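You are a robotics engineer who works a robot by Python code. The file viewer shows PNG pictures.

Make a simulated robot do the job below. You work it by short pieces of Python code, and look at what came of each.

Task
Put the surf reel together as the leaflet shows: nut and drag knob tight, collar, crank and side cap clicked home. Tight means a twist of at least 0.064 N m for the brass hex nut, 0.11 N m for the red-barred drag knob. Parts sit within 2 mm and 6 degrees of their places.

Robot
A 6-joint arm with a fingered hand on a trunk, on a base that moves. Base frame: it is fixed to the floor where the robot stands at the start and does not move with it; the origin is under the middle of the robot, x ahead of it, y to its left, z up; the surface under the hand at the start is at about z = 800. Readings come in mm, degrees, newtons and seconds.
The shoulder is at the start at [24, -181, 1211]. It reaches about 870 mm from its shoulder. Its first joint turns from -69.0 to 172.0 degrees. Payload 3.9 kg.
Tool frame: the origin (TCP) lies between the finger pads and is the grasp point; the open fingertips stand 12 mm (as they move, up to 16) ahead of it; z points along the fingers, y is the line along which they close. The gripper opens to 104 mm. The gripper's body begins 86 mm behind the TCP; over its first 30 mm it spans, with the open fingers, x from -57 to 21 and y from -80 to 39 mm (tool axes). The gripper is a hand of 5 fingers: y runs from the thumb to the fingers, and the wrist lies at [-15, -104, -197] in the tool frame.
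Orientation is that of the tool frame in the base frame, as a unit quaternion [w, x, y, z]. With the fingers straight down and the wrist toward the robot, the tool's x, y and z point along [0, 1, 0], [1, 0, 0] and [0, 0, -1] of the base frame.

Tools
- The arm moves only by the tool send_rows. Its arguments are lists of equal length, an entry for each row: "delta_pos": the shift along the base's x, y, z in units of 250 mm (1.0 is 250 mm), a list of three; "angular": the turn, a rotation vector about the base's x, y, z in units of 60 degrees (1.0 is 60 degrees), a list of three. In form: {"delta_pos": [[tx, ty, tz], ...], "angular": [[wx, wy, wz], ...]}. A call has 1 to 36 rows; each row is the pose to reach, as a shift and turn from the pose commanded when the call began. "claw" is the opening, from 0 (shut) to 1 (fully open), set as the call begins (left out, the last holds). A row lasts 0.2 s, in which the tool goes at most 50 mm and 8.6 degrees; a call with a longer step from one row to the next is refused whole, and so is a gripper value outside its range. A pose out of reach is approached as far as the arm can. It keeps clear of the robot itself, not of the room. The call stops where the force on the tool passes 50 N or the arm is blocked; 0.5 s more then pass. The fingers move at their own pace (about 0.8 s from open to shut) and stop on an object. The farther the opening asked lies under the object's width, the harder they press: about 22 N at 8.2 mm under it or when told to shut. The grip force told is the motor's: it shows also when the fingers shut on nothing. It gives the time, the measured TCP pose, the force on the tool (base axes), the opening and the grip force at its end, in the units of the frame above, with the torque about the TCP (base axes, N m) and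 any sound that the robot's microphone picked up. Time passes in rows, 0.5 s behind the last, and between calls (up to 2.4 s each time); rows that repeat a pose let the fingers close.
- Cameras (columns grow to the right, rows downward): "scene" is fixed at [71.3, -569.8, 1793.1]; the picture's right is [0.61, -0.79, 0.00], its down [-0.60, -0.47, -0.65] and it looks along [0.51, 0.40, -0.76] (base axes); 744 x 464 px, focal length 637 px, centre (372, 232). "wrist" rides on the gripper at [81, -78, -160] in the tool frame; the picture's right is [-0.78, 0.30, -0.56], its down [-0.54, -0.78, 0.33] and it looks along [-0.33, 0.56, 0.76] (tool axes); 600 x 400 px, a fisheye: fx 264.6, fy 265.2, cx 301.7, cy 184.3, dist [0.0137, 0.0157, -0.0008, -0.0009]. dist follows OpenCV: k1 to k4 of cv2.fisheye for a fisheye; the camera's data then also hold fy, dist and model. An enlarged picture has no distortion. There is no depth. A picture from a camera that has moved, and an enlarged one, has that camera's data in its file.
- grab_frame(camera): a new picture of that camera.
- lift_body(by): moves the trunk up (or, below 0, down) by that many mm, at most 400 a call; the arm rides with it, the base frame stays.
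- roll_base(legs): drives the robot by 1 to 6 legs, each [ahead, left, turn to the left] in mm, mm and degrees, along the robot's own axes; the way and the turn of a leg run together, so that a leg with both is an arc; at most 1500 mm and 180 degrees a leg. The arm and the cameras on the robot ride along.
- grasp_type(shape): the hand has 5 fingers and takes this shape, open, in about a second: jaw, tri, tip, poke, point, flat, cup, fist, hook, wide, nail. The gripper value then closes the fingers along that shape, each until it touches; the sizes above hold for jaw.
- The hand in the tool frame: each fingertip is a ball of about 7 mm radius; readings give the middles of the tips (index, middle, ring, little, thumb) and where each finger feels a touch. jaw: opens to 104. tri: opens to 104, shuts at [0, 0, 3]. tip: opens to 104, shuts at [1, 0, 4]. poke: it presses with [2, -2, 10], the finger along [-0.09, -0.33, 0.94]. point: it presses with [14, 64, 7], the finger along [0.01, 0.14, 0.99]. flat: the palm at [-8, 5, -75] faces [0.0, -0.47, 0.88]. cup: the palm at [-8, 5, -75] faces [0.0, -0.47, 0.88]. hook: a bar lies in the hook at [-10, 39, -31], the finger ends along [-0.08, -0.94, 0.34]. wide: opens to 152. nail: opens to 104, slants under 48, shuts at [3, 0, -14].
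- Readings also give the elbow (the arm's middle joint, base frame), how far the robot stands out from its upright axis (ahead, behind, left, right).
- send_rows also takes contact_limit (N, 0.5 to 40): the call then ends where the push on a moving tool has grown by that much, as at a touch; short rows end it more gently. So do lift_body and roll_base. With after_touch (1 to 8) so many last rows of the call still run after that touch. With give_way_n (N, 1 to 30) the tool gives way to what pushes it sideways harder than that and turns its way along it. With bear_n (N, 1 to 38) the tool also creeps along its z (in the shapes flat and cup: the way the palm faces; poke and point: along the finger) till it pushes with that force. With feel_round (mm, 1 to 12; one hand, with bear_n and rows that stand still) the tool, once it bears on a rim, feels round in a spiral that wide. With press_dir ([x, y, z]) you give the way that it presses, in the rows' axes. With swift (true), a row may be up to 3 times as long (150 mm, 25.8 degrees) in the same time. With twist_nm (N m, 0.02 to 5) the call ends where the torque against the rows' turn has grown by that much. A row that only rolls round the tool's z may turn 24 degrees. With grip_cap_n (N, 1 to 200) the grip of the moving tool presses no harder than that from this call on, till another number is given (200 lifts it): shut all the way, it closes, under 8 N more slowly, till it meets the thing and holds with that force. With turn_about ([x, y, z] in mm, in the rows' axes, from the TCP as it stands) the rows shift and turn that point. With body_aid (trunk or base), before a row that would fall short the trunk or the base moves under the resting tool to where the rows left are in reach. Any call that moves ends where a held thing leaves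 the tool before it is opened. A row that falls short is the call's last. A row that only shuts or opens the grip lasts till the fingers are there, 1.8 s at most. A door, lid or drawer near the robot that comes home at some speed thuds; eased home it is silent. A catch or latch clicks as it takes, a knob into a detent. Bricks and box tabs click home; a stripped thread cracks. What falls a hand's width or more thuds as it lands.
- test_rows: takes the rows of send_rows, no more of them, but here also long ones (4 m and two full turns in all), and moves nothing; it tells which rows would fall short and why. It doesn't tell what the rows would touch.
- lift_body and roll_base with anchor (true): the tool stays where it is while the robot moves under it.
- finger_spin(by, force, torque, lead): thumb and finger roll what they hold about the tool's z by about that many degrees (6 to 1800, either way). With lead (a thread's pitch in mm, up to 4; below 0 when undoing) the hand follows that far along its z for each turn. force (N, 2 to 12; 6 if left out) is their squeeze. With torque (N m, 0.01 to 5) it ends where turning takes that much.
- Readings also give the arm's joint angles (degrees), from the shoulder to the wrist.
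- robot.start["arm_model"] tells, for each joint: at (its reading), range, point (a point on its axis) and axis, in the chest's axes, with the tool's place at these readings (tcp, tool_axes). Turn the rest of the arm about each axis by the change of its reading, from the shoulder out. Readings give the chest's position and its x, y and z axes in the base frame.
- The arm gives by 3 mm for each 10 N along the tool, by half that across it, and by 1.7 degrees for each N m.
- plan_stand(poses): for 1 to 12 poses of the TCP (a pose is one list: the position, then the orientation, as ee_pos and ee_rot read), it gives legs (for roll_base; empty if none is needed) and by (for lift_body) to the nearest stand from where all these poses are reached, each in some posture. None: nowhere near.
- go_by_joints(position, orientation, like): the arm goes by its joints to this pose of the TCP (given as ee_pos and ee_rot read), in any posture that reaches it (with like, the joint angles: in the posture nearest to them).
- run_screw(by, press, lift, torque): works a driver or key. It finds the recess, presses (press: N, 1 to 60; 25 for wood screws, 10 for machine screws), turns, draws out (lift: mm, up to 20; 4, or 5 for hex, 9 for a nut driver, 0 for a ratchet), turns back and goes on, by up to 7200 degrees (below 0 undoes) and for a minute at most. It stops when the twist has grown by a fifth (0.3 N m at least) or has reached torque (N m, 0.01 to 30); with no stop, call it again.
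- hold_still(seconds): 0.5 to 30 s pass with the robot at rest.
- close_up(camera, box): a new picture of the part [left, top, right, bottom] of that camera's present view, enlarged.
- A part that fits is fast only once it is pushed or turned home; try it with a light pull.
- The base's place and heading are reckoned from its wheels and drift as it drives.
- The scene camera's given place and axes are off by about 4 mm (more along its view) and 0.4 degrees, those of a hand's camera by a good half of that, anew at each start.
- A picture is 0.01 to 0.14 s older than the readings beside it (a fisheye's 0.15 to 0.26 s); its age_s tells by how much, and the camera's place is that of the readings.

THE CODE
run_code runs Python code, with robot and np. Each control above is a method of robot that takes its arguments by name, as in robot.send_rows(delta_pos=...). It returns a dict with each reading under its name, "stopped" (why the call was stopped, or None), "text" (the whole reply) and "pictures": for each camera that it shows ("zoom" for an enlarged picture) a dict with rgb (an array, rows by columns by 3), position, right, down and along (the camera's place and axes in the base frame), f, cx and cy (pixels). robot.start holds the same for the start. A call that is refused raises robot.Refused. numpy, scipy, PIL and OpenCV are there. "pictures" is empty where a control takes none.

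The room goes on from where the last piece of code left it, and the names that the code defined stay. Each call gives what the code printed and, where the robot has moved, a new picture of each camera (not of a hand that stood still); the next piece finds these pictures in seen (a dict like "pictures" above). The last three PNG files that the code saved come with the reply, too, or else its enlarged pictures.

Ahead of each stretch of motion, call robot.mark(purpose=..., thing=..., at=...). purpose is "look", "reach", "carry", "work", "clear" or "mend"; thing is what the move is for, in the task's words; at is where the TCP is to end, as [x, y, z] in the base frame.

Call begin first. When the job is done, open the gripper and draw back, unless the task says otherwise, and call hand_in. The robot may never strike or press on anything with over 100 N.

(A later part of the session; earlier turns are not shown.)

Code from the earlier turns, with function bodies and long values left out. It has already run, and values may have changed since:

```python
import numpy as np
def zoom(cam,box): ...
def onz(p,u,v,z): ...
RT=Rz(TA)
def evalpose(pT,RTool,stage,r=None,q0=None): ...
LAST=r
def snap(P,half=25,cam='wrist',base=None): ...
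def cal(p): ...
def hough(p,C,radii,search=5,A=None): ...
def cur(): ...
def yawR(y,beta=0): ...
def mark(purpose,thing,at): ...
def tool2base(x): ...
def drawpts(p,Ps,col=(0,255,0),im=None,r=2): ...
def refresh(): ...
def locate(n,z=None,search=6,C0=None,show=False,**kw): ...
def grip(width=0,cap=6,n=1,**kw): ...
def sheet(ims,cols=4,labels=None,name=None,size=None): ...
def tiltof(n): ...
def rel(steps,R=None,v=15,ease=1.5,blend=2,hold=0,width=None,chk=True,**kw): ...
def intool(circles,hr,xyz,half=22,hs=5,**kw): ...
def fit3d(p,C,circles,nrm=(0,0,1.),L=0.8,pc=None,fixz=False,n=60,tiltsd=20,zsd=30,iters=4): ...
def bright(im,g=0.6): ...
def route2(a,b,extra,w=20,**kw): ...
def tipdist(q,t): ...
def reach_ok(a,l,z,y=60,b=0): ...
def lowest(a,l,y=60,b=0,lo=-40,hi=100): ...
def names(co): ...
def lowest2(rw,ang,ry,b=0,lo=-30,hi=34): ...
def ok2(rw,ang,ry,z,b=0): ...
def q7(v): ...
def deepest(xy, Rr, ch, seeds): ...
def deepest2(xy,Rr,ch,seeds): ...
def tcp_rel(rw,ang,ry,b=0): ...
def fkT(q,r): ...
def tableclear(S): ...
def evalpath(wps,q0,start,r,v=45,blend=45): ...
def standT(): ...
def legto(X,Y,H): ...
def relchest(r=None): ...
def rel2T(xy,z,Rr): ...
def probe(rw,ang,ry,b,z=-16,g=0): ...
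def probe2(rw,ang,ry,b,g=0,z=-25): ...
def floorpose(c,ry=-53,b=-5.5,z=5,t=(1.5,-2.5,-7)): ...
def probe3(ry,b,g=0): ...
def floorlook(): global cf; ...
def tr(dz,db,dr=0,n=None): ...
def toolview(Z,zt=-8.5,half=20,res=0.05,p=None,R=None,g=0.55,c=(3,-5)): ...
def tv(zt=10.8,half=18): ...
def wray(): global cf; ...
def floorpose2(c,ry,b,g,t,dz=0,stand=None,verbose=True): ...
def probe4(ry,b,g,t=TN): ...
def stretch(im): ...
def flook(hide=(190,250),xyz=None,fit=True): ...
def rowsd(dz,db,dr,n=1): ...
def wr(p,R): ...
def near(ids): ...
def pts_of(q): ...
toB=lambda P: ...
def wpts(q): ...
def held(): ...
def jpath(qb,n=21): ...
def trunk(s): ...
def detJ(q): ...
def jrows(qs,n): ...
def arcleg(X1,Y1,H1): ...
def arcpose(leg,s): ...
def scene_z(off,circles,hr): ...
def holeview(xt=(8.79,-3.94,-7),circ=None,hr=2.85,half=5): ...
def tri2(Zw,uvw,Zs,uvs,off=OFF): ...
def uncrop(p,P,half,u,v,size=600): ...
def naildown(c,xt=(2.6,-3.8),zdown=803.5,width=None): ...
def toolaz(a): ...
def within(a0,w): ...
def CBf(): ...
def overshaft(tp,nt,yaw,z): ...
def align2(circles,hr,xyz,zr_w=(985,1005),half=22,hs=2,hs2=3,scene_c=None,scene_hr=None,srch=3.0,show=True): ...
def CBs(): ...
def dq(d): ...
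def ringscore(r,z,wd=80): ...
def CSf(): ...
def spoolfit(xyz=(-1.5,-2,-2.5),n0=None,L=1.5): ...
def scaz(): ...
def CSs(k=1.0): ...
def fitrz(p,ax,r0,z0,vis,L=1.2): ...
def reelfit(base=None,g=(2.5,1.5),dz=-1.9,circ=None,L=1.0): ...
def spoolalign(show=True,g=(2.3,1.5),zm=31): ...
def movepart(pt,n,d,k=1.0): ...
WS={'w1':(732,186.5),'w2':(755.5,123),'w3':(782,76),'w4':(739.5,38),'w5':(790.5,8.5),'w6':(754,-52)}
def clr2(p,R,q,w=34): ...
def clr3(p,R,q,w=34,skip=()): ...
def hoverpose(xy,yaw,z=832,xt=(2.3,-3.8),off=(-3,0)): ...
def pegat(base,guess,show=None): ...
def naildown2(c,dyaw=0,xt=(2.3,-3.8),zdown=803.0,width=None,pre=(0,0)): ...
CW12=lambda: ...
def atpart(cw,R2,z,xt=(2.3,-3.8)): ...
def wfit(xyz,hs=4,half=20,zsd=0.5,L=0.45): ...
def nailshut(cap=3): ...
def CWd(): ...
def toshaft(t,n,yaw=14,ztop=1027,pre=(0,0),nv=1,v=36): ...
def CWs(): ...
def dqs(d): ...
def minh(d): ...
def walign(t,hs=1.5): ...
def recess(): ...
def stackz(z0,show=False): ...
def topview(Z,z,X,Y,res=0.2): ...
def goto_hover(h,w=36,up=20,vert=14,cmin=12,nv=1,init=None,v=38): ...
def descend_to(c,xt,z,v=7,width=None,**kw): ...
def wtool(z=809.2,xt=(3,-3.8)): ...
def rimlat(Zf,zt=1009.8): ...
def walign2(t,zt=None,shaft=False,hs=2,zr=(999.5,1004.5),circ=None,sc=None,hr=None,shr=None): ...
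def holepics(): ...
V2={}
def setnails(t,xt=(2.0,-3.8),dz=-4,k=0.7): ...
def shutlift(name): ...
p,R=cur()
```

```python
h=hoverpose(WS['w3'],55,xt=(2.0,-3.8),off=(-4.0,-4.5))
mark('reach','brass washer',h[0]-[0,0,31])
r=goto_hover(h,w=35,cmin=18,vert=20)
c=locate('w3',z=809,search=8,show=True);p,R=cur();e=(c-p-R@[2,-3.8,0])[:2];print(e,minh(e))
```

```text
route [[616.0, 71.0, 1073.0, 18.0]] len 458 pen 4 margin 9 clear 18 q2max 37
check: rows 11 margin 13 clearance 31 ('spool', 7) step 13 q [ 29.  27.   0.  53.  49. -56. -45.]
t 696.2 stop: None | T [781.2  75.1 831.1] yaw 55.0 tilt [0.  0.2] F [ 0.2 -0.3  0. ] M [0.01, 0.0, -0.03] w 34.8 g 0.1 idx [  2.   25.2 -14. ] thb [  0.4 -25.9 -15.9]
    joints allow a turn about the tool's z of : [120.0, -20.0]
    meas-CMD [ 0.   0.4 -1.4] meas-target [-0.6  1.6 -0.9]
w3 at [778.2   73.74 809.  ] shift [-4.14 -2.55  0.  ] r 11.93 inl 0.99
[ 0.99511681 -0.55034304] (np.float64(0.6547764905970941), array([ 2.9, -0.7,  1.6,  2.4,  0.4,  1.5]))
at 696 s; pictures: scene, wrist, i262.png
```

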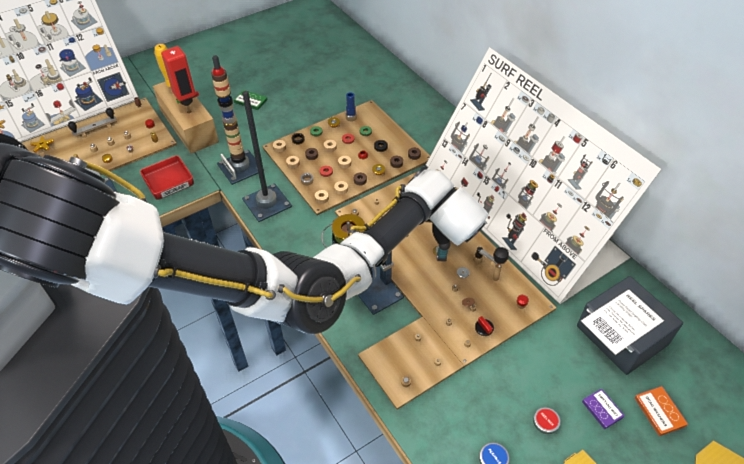

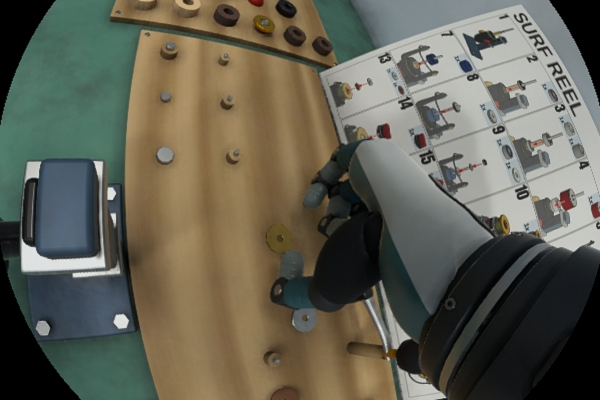

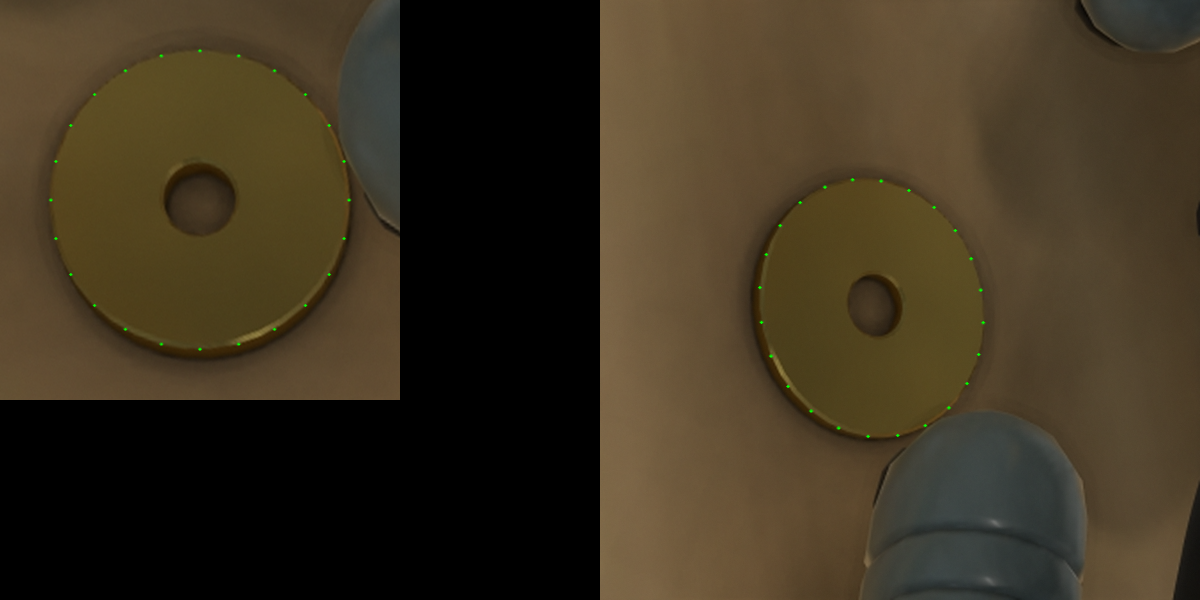

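```python
base=refresh();V2['crank_a']=zoom('wrist',[335,290,440,395]);V2['base3']=base
def lower_to(c,xt=(2,-3.8),z=806.5,pre=(0,0)):
    p,R=cur();e=np.r_[(c-p-R@[xt[0],xt[1],0])[:2]+pre,0];dz=z-p[2]
    r=rel([e+[0,0,dz*0.8],e+[0,0,dz]],v=7,ease=1,blend=2,hold=1)
    return wtool()
t=lower_to(c,pre=(-0.7,0))
t=setnails(t)
if -1<t[0]<4.2 and abs(t[1]+3.8)<3: t=shutlift('brass washer')
sheet([bright(V2['crank_a']['rgb'],0.6),bright(intool.im,0.6),bright(tv(t[2],18),0.6)],3)
```

```text
t 697.8 stop: None | T [780.5  72.6 805.3] yaw 55.0 tilt [-0.1  0.2] F [-0.5  0.3 -0.8] M [0.0, 0.0, 0.01] w 34.8 g 0.0 idx [  2.   25.2 -14. ] thb [  0.4 -25.9 -15.9]
    joints allow a turn about the tool's z of : [110.0, -10.0]
    meas-CMD [-1.  -1.5 -2.4] meas-target [-0.8 -3.1 -1.2]
tool [ 2.43 -3.56 -3.9 ] table [776.95  74.16 809.97] tilt [0.1 0.2] inl 0.92
t 698.6 stop: None | T [780.8  75.8 801.6] yaw 55.0 tilt [0.  0.2] F [-0.   0.6  0.8] M [0.03, -0.03, -0.01] w 35.0 g 0.0 idx [  2.   25.2 -14. ] thb [  0.4 -25.9 -15.9]
    touch : [[5.3, 21.1, -6.2], None, None, None, None]
    joints allow a turn about the tool's z of : [110.0, -10.0]
    meas-CMD [-0.4  1.5 -2.1] meas-target [ 0.1 -0.1 -0.5]
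t 699.8 stop: None | T [782.6  74.3 800.6] yaw 55.0 tilt [0.  0.2] F [-0.3 -0.3  4.1] M [0.02, -0.01, 0.03] w 35.0 g 0.2 idx [  1.9  23.4 -14.2] thb [  1.  -24.4 -16.1]
    mean force : [-0.17, 0.14, 2.29]
    touch : [[4.9, 20.3, -6.7], None, None, None, [0.7, -24.5, -7.1]]
    joints allow a turn about the tool's z of : [110.0, -10.0]
tool [ 2.01 -3.43 -8.3 ] table [777.41  74.36 810.77] tilt [0.4 0.2] inl 0.77
t 700.7 stop: None | T [782.6  74.3 800.3] yaw 55.0 tilt [0.  0.2] F [0.2 1.5 2. ] M [0.0, 0.0, 0.0] w 22.3 g 0.0 idx [  3.1  13.8 -13.5] thb [  2.7 -22.  -15.2]
    mean force : [0.64, 0.45, 2.95]
    touch : [[6.8, 17.3, -7.7], None, None, None, [1.0, -23.0, -6.9]]
    joints allow a turn about the tool's z of : [110.0, -10.0]
t 702.0 stop: None | T [781.2  75.4 824.3] yaw 55.0 tilt [-0.1  0.2] F [ 0.7  0.  -0.6] M [-0.01, -0.03, 0.01] w 17.2 g 2.9 idx [  2.7  13.4 -12.6] thb [  3.1 -20.9 -14.6]
    touch : [[1.9, 9.2, -7.0], None, None, None, [1.1, -15.0, -6.8]]
    joints allow a turn about the tool's z of : [110.0, -20.0]
    meas-CMD [-0.   1.1 -3.4] meas-target [-1.3  1.1  0. ]
tool [ 2.92 -7.15 -8.11] table [774.44  70.63 831.85] tilt [2.1 2.6] inl 0.87
at 702 s; pictures: scene, wrist, i263.png
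```

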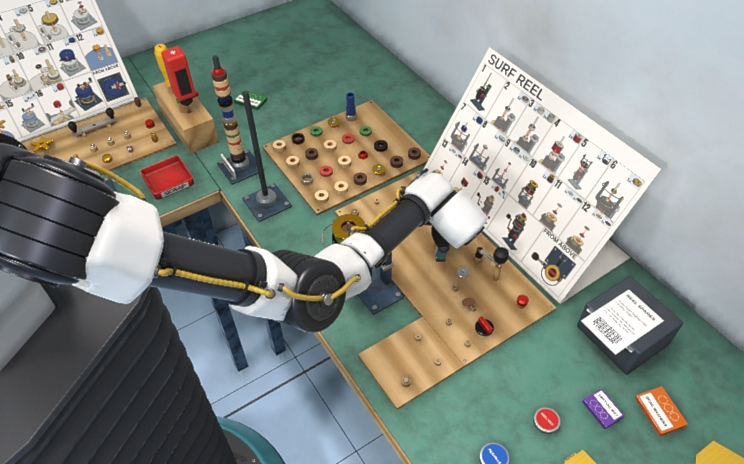

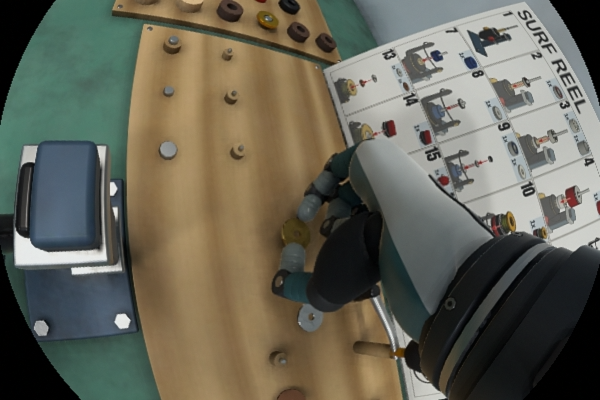

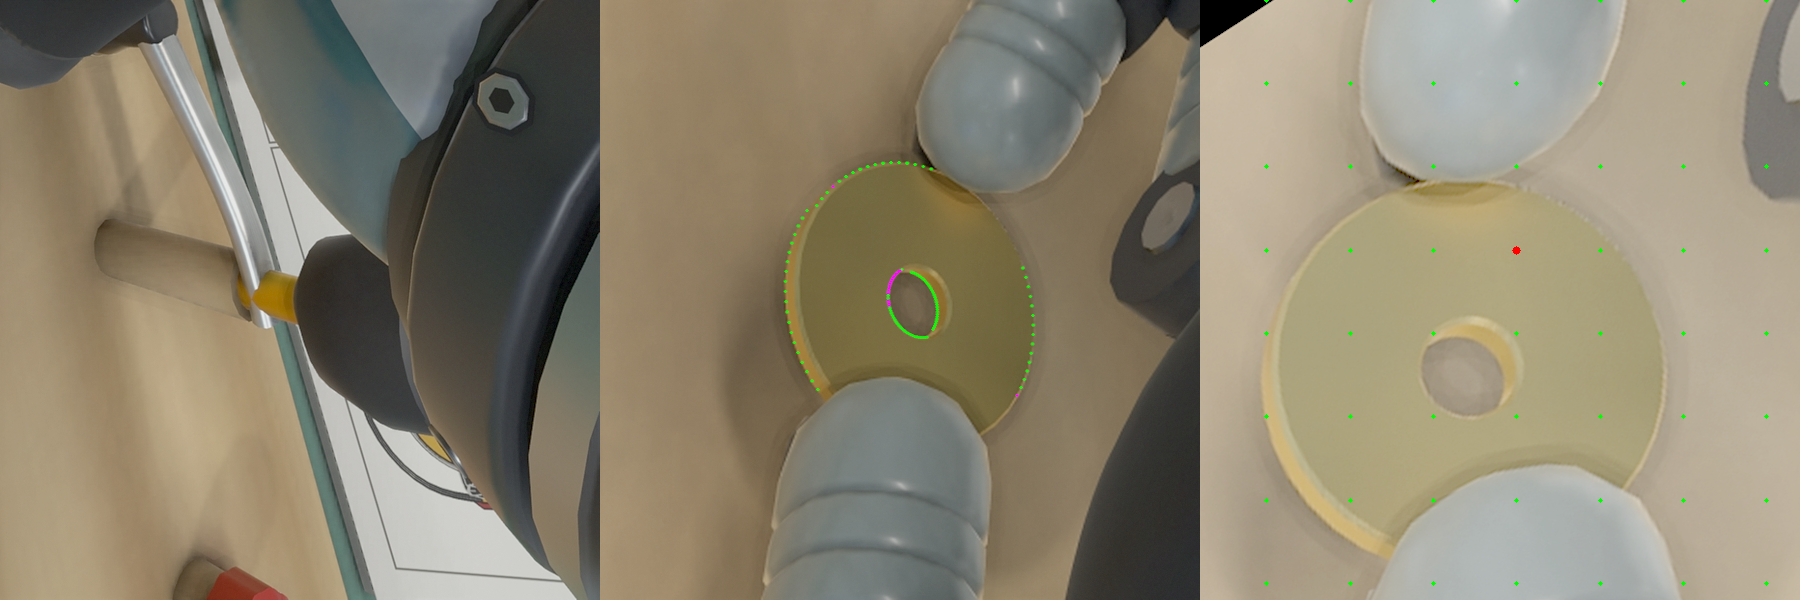

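```python
def nailshut(cap=3): return grip(0,cap,4,bear_n=3)
t=intool(CWd(),[12,3.0],(2.8,-7,-7.7),half=20,hs=2,zsd=0.5,L=0.5,n=90)
r=toshaft(t,intool.n,pre=(-1.3,-0.2),ztop=1028)
off=walign2(t);print(minh(-off))
```

```text
tool [ 2.7  -6.95 -7.7 ] table [774.74  70.67 831.44] tilt [2.3 2.7] inl 0.91
route [[617.0, 61.0, 1064.0, 17.0]] len 479 pen 3 margin 8 clear 6 q2max 38
check: rows 17 margin 8 clearance 17 ('spool', 7) step 13 q [ -6.  20.   0. 135.   2. -92.  30.]
t 706.3 stop: None | T [ 583.6   71.3 1022.2] yaw 14.2 tilt [2.  0.2] F [-0.1 -0.3  0.4] M [-0.01, 0.0, -0.01] w 17.5 g 3.0 idx [  2.7  13.4 -12.6] thb [  2.3 -21.1 -15.1]
    touch : [[1.7, 8.7, -7.9], None, None, None, [0.9, -15.4, -6.7]]
    joints allow a turn about the tool's z of : [70.0, -40.0]
    meas-CMD [-0.8 -0.4 -2.3] meas-target [-0.5 -0.9  1.6]
part [ 576.39   73.08 1029.49] tilt [0.1 1.3] inl 0.86 tool [ 2.31 -7.1  -7.7 ]
  wrist lat -3.15 (rim inl 0.91) scene lat 0.71 inl 0.90 part minus shaft [-2.14 -2.42  0.  ] z by scene 1028.7
(np.float64(7.139072768577776), array([-7.1,  8.8,  5.2,  4.9, -0.4, 17.9]))
at 706 s; pictures: scene, wrist, i264.png
```

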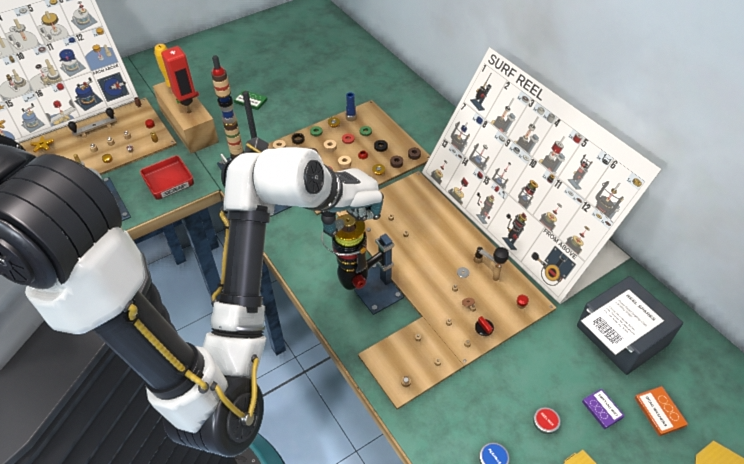

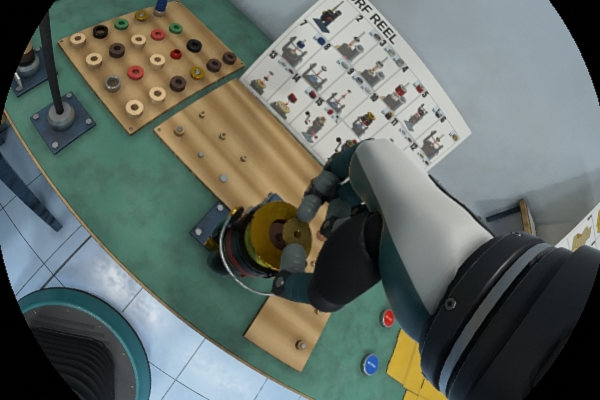

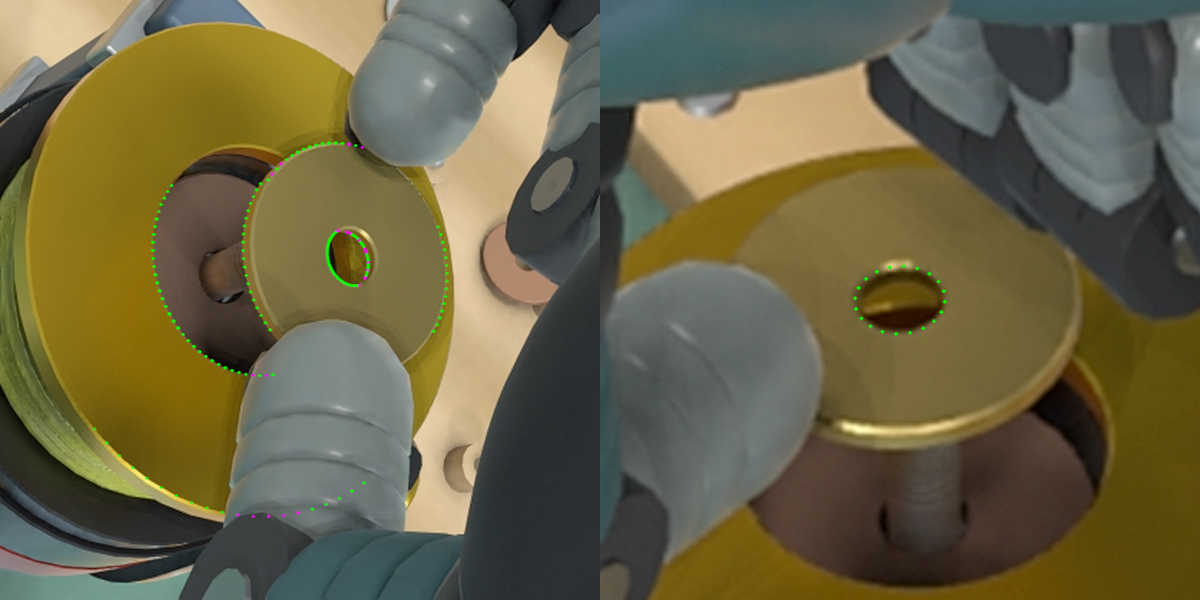

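```python
r=rel([[1.5,1.6,-4.5]],v=1.7,ease=0.4,hold=1)
off=walign2(walign2.t);print(minh(-off))
```

```text
t 707.3 stop: None | T [ 586.4   73.4 1016.1] yaw 14.0 tilt [2.  0.2] F [-0.1  0.3  0.7] M [-0.02, -0.01, 0.0] w 17.5 g 3.0 idx [  2.7  13.4 -12.6] thb [  2.3 -21.1 -15.1]
    touch : [[1.6, 9.2, -7.0], None, None, None, [0.9, -15.5, -7.5]]
    joints allow a turn about the tool's z of : [70.0, -120.0]
    meas-CMD [ 0.5  0.1 -3.9] meas-target [ 0.8 -0.8 -1.4]
part [ 579.52   73.96 1024.86] tilt [0.3 1.3] inl 0.89 tool [ 2.36 -7.12 -7.7 ]
  wrist lat 0.45 (rim inl 0.90) scene lat -0.48 inl 0.95 part minus shaft [0.63 0.15 0.  ] z by scene 1023.9
(np.float64(0.9650400060390648), array([ 1.1,  0.5, -1. ,  0.7, -0.1, -0. ]))
at 707 s; pictures: scene, wrist, i265.png
```

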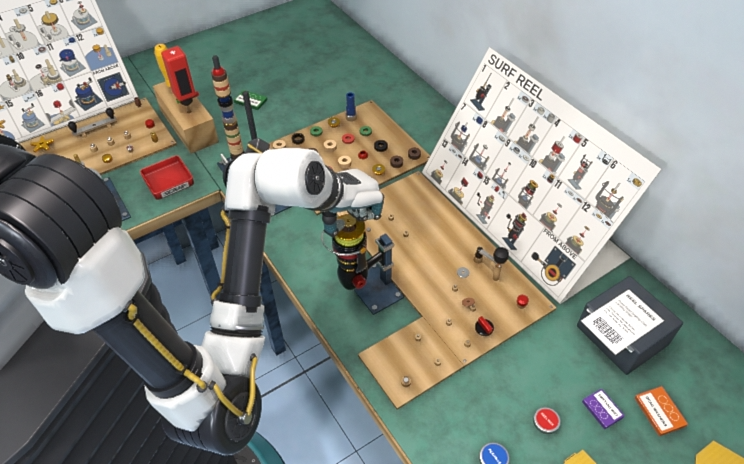

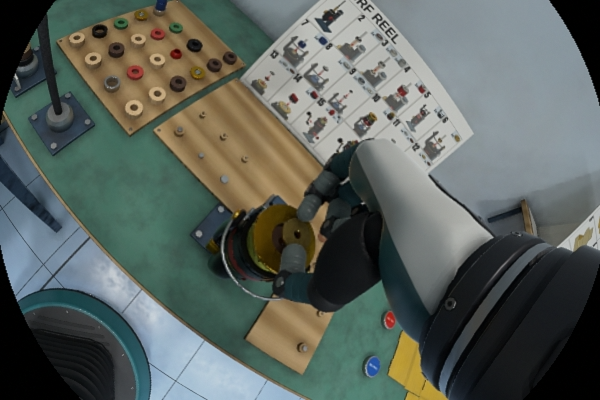

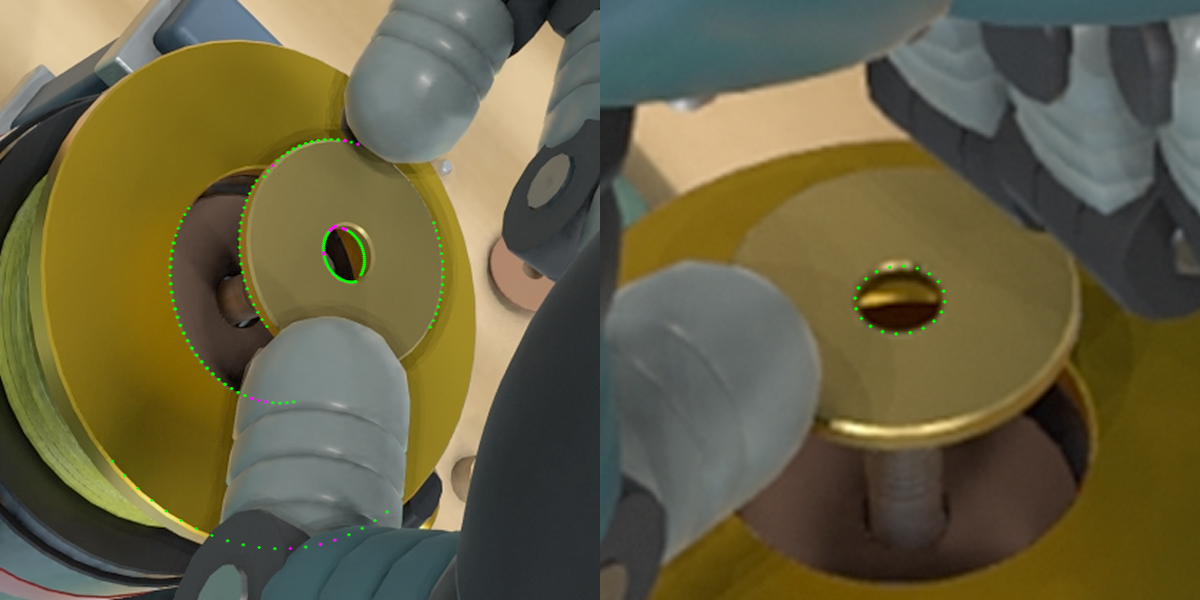

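```python
r=rel([[-0.65,-0.3,-2.2],[-0.8,-0.5,-9.7]],v=1.2,ease=0.3,blend=0.3,contact_limit=3)
recess()
```

```text
t 709.3 stop: None | T [ 586.6   73.2 1006.5] yaw 14.0 tilt [2.  0.2] F [-0.8  0.7  1. ] M [0.0, 0.01, 0.0] w 17.8 g 2.8 idx [  2.7  13.4 -12.6] thb [  2.3 -21.1 -15.1]
    touch : [[1.9, 7.8, -7.4], None, None, None, [1.2, -15.3, -6.8]]
    joints allow a turn about the tool's z of : [70.0, -120.0]
    meas-CMD [ 1.5  0.4 -3.8] meas-target [ 0.1  0.3 -1.2]
at 709 s; pictures: scene, wrist, i266.png
```

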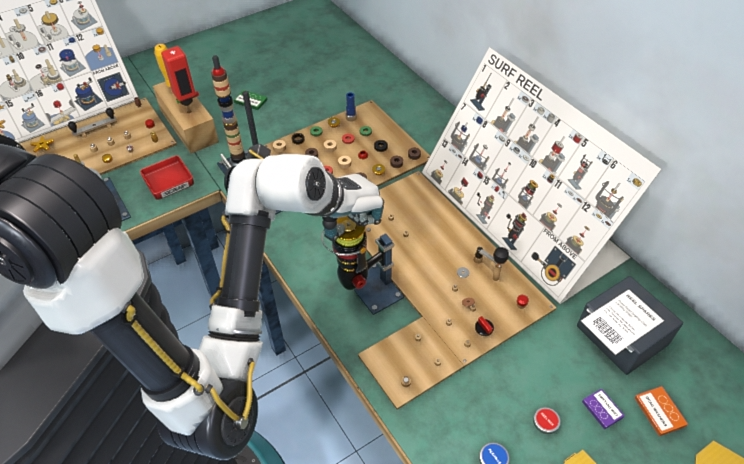

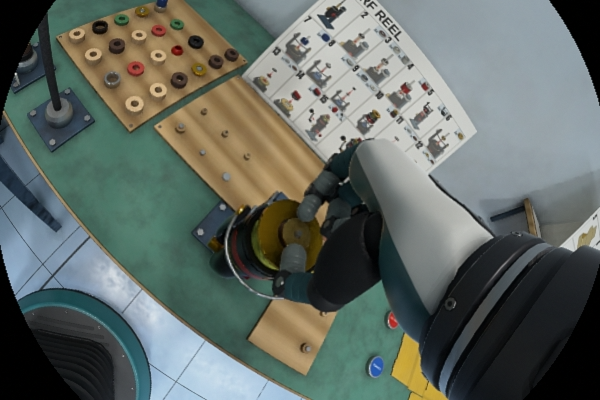

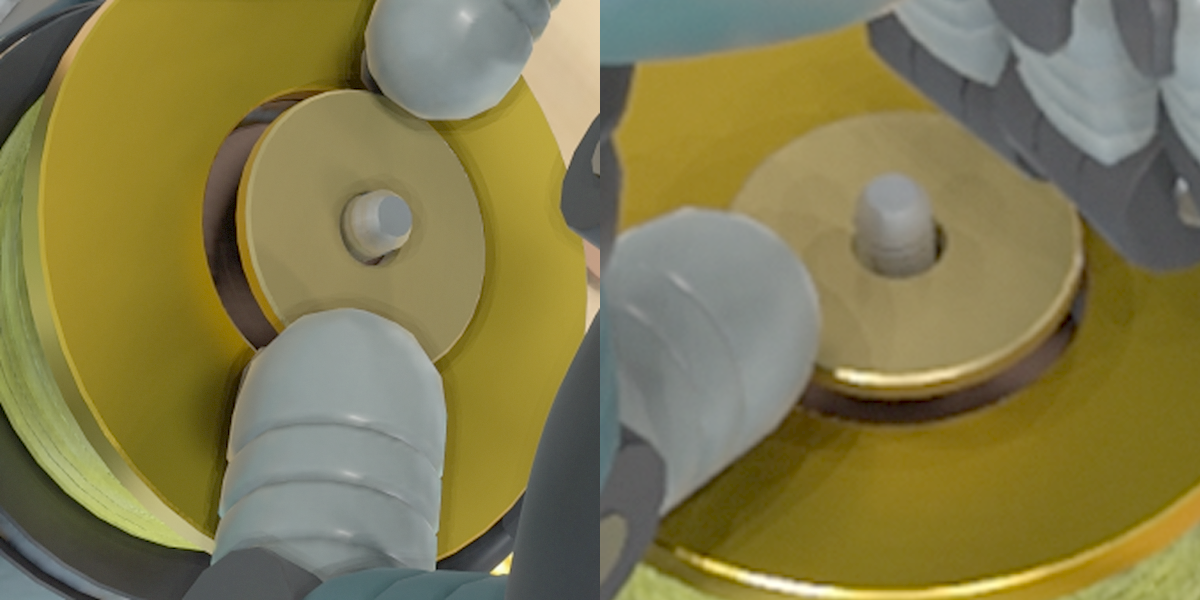

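```python
p,R=cur();mark('clear','brass washer',p+[0,0,20])
r=grip(30,200,1);recess();stackz(1003.5)
ims=[]
for Z in (V2['w6'],V2['w6b'],snap(RT@np.array([753,-53,813]),22,'scene')):
    pc=cal(Z);best=None
    n0=RT@np.array([0,np.sin(np.radians(28)),np.cos(np.radians(28))])
    for dx in (-3,0,3):
      for dy in (-4,-1,2):
        c0=RT@np.array([750+dx,-55+dy,814])
        try: c_,n_,inl,o=fit3d(Z,c0,[(11.85,0),(3.0,0)],nrm=n0,L=2.0,zsd=0.5,n=90,iters=7)
        except Exception as ex: continue
        if best is None or inl>best[2]: best=(c_,n_,inl,o,fit3d.scale)
    print((RT.T@best[0]).round(1),tiltof(best[1]),best[2],best[4]);ims.append(bright(best[3],0.7))
sheet(ims,3)
```

```text
t 710.6 stop: None | T [ 586.5   72.9 1006.4] yaw 14.0 tilt [2.  0.2] F [-0.1 -0.7 -0.3] M [0.0, 0.01, -0.01] w 30.8 g 0.0 idx [  2.6  22.6 -15.1] thb [  2.  -23.9 -15.4]
    mean force : [0.08, 0.26, 0.11]
    joints allow a turn about the tool's z of : [70.0, -120.0]
rim z 1009.65 washer z 1003.80 depth 5.85
[749.7 -56.2 814. ] [ 1.4 23.5] 0.8444444444444444 1.0150919607738649
[749.5 -53.3 814. ] [ 0.1 21.5] 0.8555555555555555 0.9827428005405948
[753.7 -52.8 814. ] [ 0.6 21.8] 0.9833333333333333 1.0062071503501897
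at 711 s; pictures: scene, wrist, i267.png, i268.png
```

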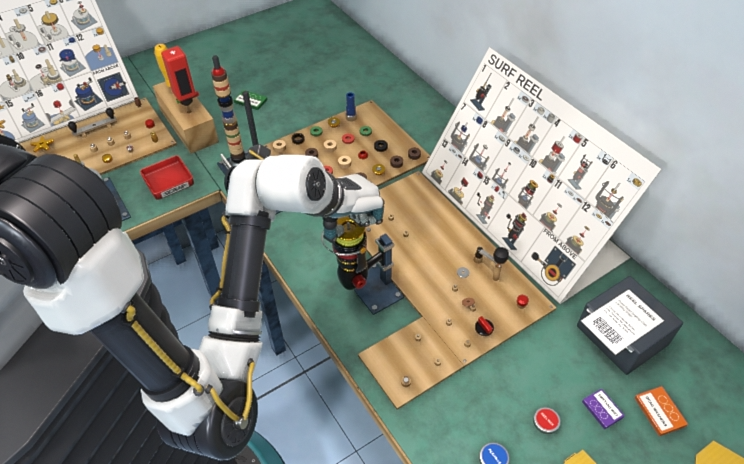

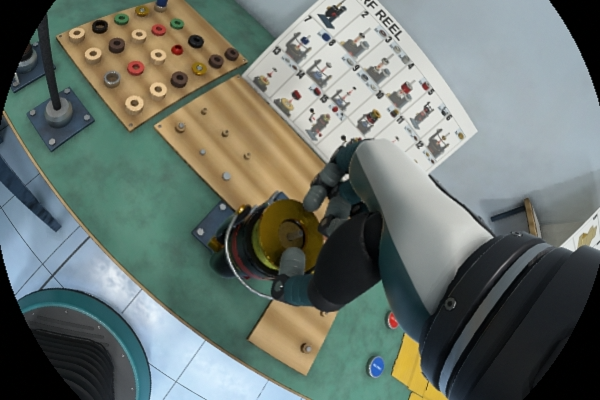

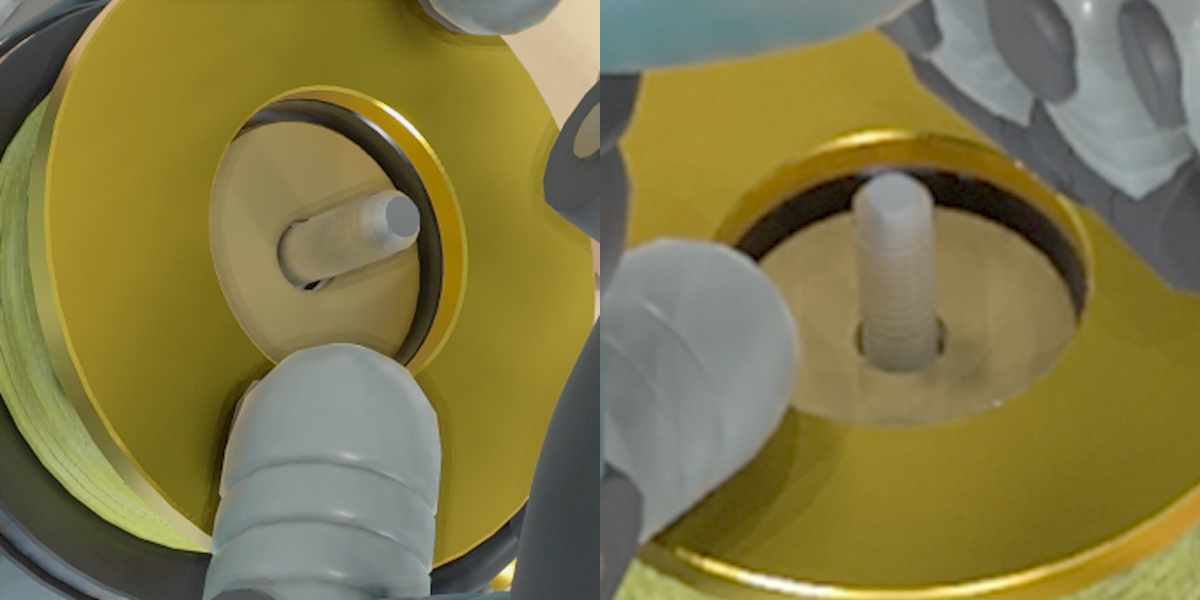

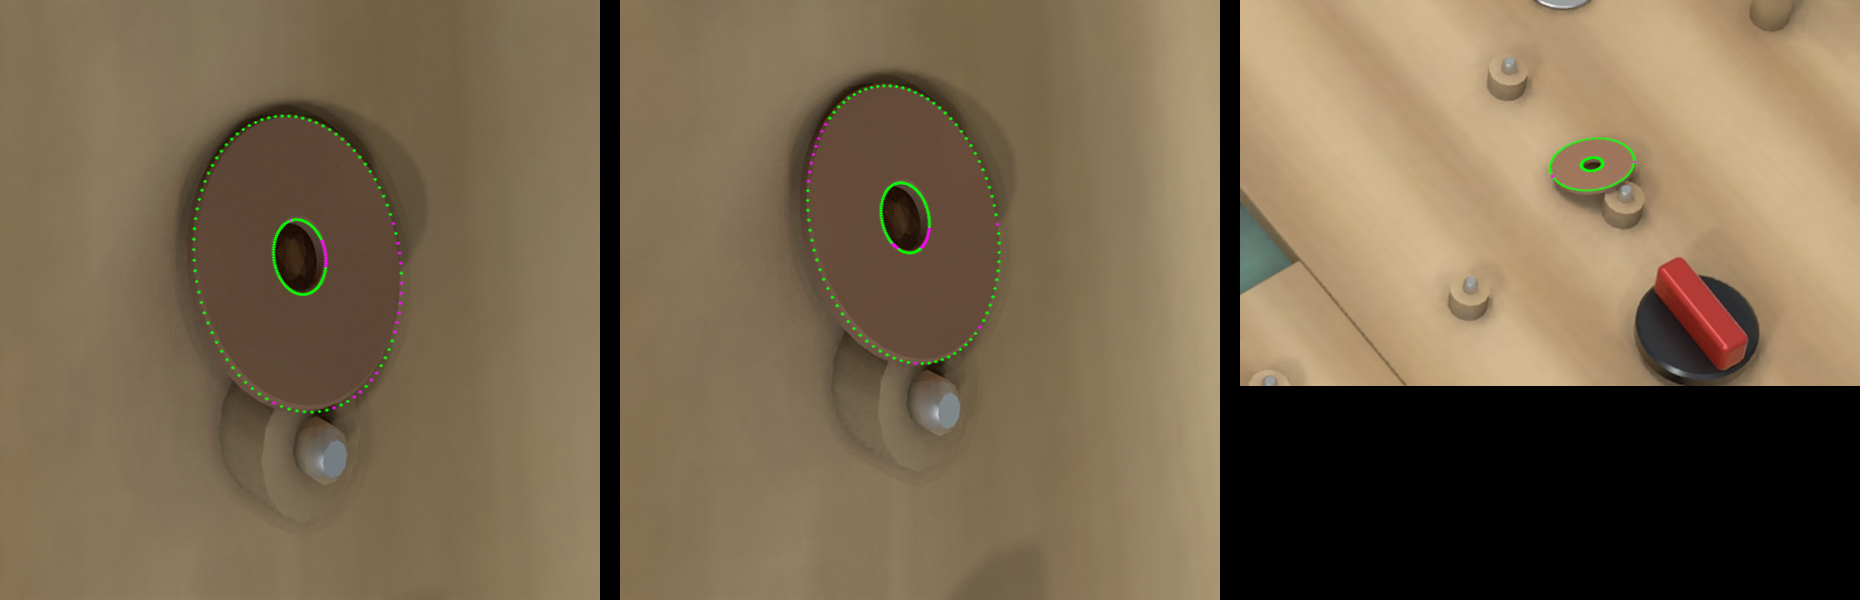

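```python
for y in (5,8,11,14):
  for dy in (0,7):
    R_=yawR(y);p_=np.r_[750,-54+dy,801]-R_@[2.,-3.8,0];m,c_,q,cc=evalpose(p_,R_,10);print(y,dy,round(m),[(k,round(v[0]),int(v[1])) for k,v in clr3(p_,R_,q,w=36)[:3]])
h=hoverpose((753.7,-52.8),10,z=836,xt=(2.0,-3.8),off=(-3.5,-1))
mark('reach','brown washer',h[0]-[0,0,35])
r=goto_hover(h,w=36,cmin=16,vert=20)
def w6fit(c0,L=1.5):
    base=refresh();Z=snap(RT@np.array(c0),20,base=base);best=None
    n0=RT@np.array([0.01,np.sin(np.radians(22)),np.cos(np.radians(22))])
    for dx in (-2.5,0,2.5):
      for dy in (-2.5,0,2.5):
        c_,n_,inl,o=fit3d(Z,RT@(np.array(c0)+[dx,dy,0]),[(11.85,0,lambda th:~within(toolaz(-115),40)(th)),(3.0,0),(3.0,0)],nrm=n0,L=L,zsd=0.5,n=60,iters=6,tiltsd=3)
        if best is None or inl>best[2]: best=(c_,n_,inl,o,fit3d.scale)
    p,R=cur();c_=RT.T@best[0];print(c_.round(1),tiltof(best[1]),'inl %.2f scale %.3f'%(best[2],best[4]),'tool',(R.T@(c_-p)).round(1));w6fit.im=bright(best[3],0.6);return c_
c=w6fit([750,-54,813.4]);sheet([w6fit.im],1)
```

```text
5 0 36 [('crank', 16, 27), ('knob', 18, 16), ('rotor', 20, 47)]
5 7 36 [('rotor', 14, 47), ('crank', 16, 27), ('knob', 22, 16)]
8 0 37 [('crank', 16, 27), ('knob', 19, 16), ('rotor', 24, 47)]
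8 7 37 [('crank', 16, 27), ('rotor', 19, 47), ('knob', 22, 16)]
11 0 37 [('crank', 16, 27), ('knob', 20, 16), ('rotor', 29, 47)]
11 7 37 [('crank', 17, 27), ('knob', 23, 16), ('rotor', 23, 47)]
14 0 38 [('crank', 17, 27), ('knob', 20, 16), ('rotor', 34, 47)]
14 7 38 [('crank', 18, 27), ('knob', 24, 16), ('rotor', 28, 47)]
route [[604.0, 44.0, 1051.0, 5.0]] len 397 pen 4 margin 10 clear 16 q2max 42
check: rows 11 margin 12 clearance 33 ('rotor', 47) step 9 q [  3.  34.   0.  76.  21. -47.  23.]
t 714.2 stop: None | T [751.6 -55.5 837. ] yaw 10.2 tilt [0. 0.] F [-0.2 -0.5  0.2] M [0.01, 0.0, -0.01] w 36.2 g 0.1 idx [  2.3  26.  -14.5] thb [  2.5 -25.8 -15.5]
    joints allow a turn about the tool's z of : [110.0, -70.0]
    meas-CMD [-1.2 -0.2 -2.9] meas-target [-2.6 -0.4  1. ]
[749.8 -53.3 813.4] [ 0.5 22.3] inl 0.90 scale 1.001 tool [ 2.1 -2.7 23. ]
at 714 s; pictures: scene, wrist, i269.png
```

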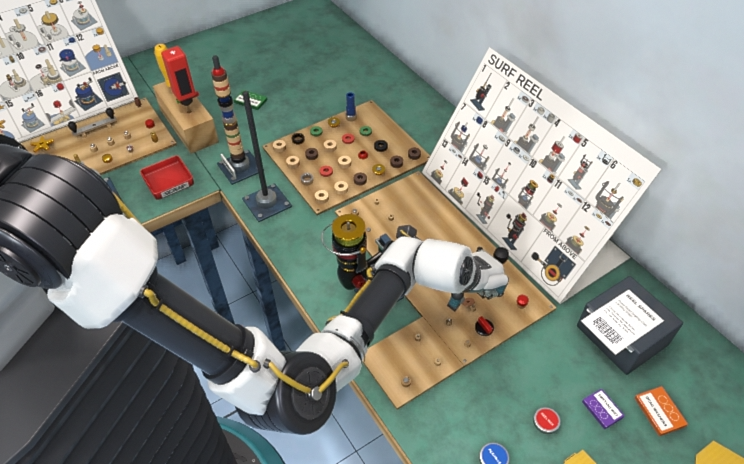

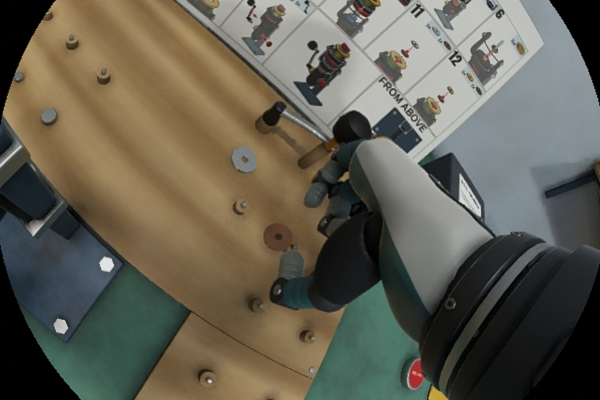

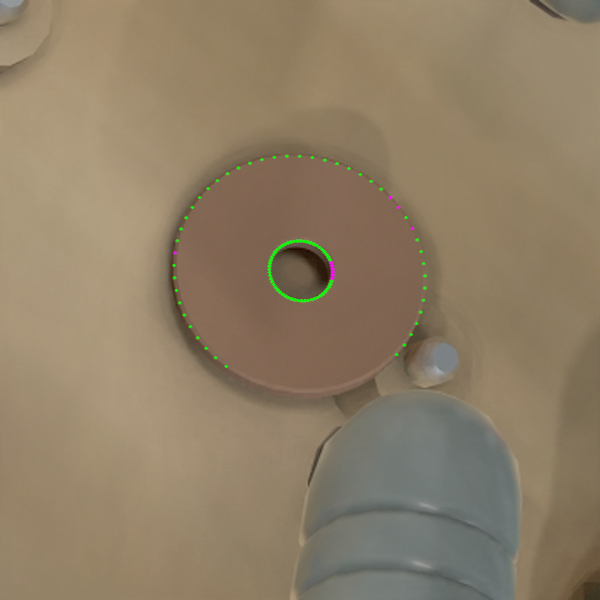

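```python
base=refresh();p,R=cur();print(p,LAST['gripper_width'],LAST['time'])
Zw=zoom('wrist',[235,245,335,345]);Zc=zoom('scene',[425,275,495,335])
bc=cal(base)
g=RT.T@onz(bc,257,304,816);print('peg',g)
Zp=snap(RT@np.r_[g[:2],814],14,base=base);C=hough(cal(Zp),RT@np.r_[g[:2],816],[5.5],4);print('peg',RT.T@C,'in tool when down',R.T@(RT.T@C-np.r_[p[:2],801]))
pts=np.array([RT@(p+R@np.array([x,y,z])) for x,y,z in [(2,-26,-15),(2,-35,-19),(2,-45,-23),(2,-54,-23),(2,-45,-14)]])
sheet([bright(drawpts(Zw,pts,r=3),0.6),bright(drawpts(Zc,pts,r=3),0.7)],2)
```

```text
[752.90440665 -54.89769513 836.37611828] 36.2 714.2
peg [694.84908963 -65.63070384 816.        ]
peg [694.69908963 -68.33070384 816.        ] in tool when down [ -2.90566827 -59.68411329 -14.92207641]
at 714 s; pictures: i270.png
```

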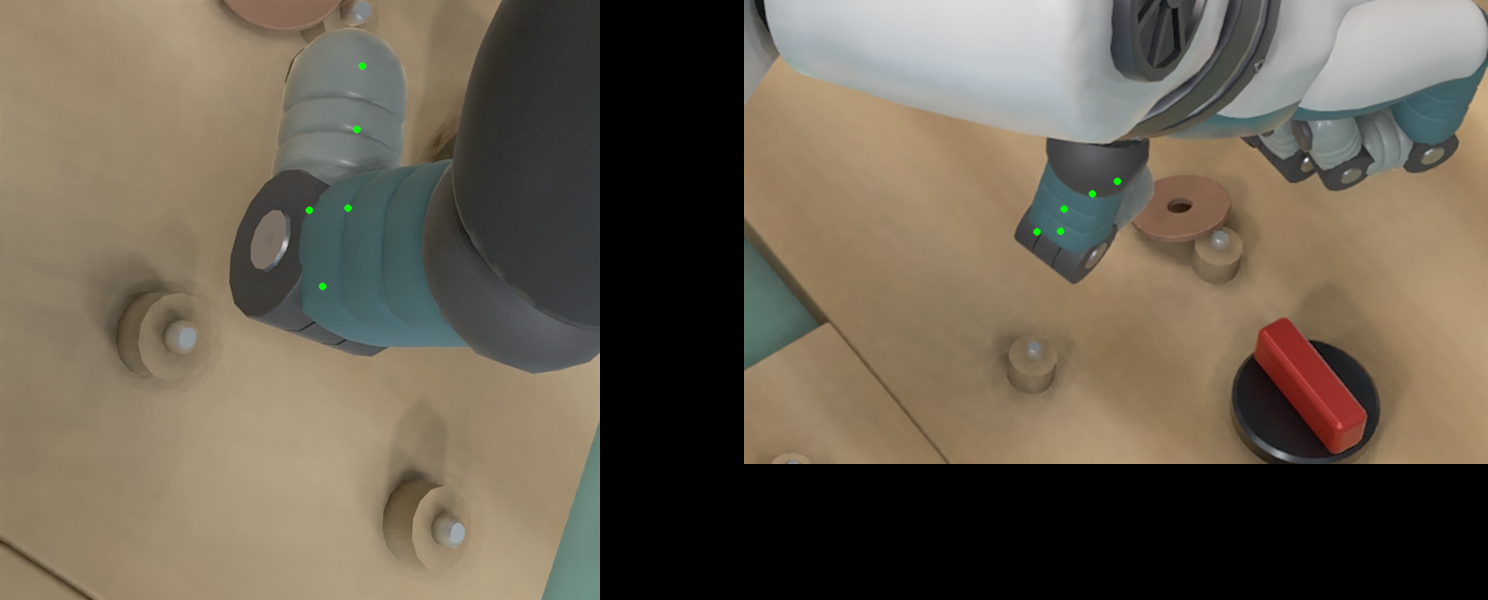

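```python
def ray_tool(Z,u,v,xplane,off=(0,0,0)):
    pc=cal(Z);o=RT.T@np.array(pc['position'])-np.array(off);d=RT.T@onz(pc,u,v,800)-RT.T@np.array(pc['position'])
    o=R.T@(o-p);d=R.T@d;s=(xplane-o[0])/d[0];return o+s*d
for xp in (9,10,11): print('wrist',ray_tool(Zw,270,240,xp).round(1),' scene',ray_tool(Zc,1096-744,256,4.5-xp,off=(3.9,0.5,0)).round(1))
```

```text
wrist [  9.  -51.5 -20.3]  scene [ -4.5 -43.2  -5.4]
wrist [ 10.  -51.9 -22.3]  scene [ -5.5 -44.7  -8. ]
wrist [ 11.  -52.3 -24.3]  scene [ -6.5 -46.1 -10.6]
at 714 s; pictures: none, as the robot has not moved
```

```python
p,R=cur();e=np.r_[(c-p-R@[2.2,-4.3,0])[:2],0];print(e,minh(e));dz=805.5-p[2]
r=rel([e+[0,0,dz*0.6],e+[0,0,dz]],v=5,ease=1,blend=2,hold=1,width=31,contact_limit=3)
c=w6fit(c);p,R=cur()
sheet([w6fit.im,bright(tv(p[2]-813.4,24),0.6)],2)
```

```text
[1.52804958 0.23678305 0.        ] (np.float64(1.5734861220392742), array([ 5.8,  0.8,  2. , -1.6,  0.2,  3. ]))
t 716.2 stop: None | T [754.  -54.9 805.9] yaw 10.2 tilt [-0.1  0.1] F [ 0.6  0.  -1.1] M [0.03, 0.0, -0.02] w 31.6 g 0.2 idx [  1.8  23.2 -14.4] thb [  2.4 -23.5 -15.4]
    joints allow a turn about the tool's z of : [100.0, -60.0]
    meas-CMD [-0.4  0.1 -3.1] meas-target [-0.5 -0.2  0.4]
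[748.5 -52.5 813.4] [ 0.7 22.4] inl 0.84 scale 1.003 tool [ 2.  -4.2 -6.5]
at 716 s; pictures: scene, wrist, i271.png
```

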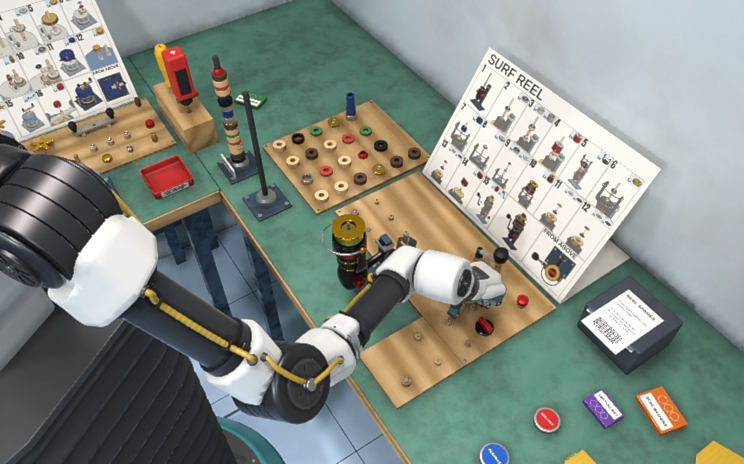

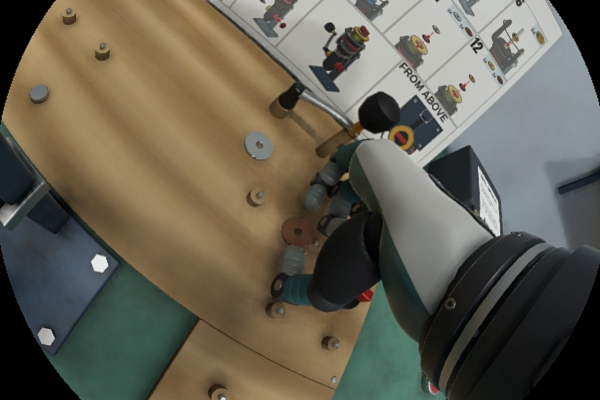

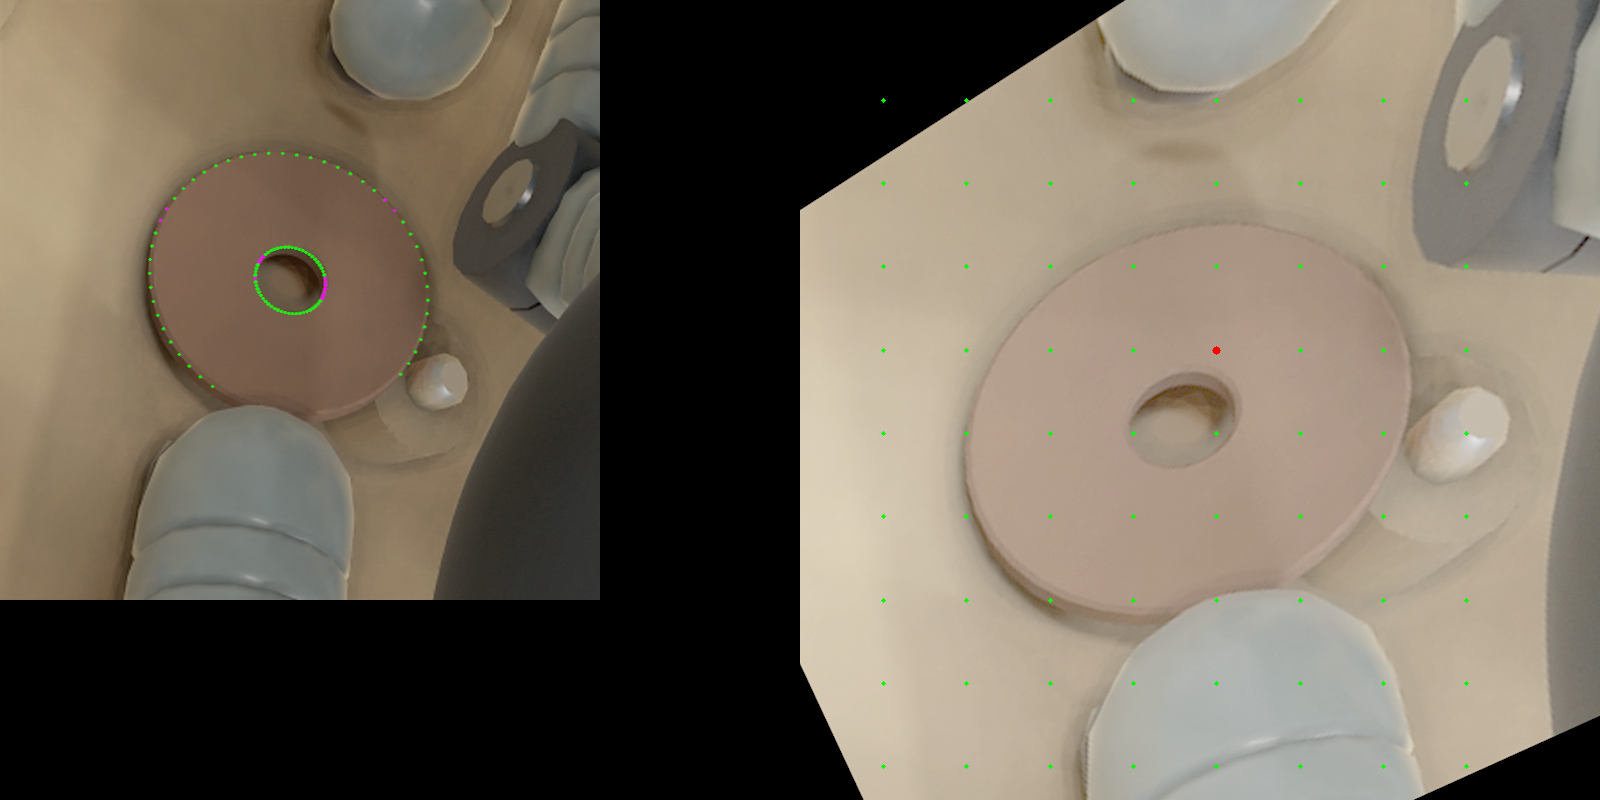

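```python
r=rel([[0,0,-1.6]],v=1.6,ease=0.3)
r=grip(0,2,3)
p,R=cur();Z=snap(tool2base([2,-4,-8]),20)
sheet([bright(Z['rgb'],0.6),bright(tv(-8.5,24),0.6)],2)
```

```text
t 716.7 stop: None | T [753.6 -55.4 802.8] yaw 10.2 tilt [-0.1  0.1] F [ 0.9 -1.1  0. ] M [0.0, 0.01, 0.03] w 31.6 g 0.0 idx [  1.8  23.2 -14.4] thb [  2.4 -23.5 -15.4]
    joints allow a turn about the tool's z of : [90.0, -60.0]
    meas-CMD [-0.8 -0.3 -4.6] meas-target [ 0.6 -1.6 -2.5]
t 718.1 stop: None | T [753.7 -54.6 804.2] yaw 10.2 tilt [0. 0.] F [-0.8  0.1  1.3] M [0.04, 0.04, -0.01] w 17.4 g 2.7 idx [  3.1  14.4 -13.2] thb [  1.5 -17.2 -15.2]
    mean force : [0.24, -0.07, 0.28]
    touch : [[2.0, 10.2, -12.9], None, None, None, [2.7, -12.8, -9.5]]
    joints allow a turn about the tool's z of : [90.0, -60.0]
at 718 s; pictures: scene, wrist, i272.png
```

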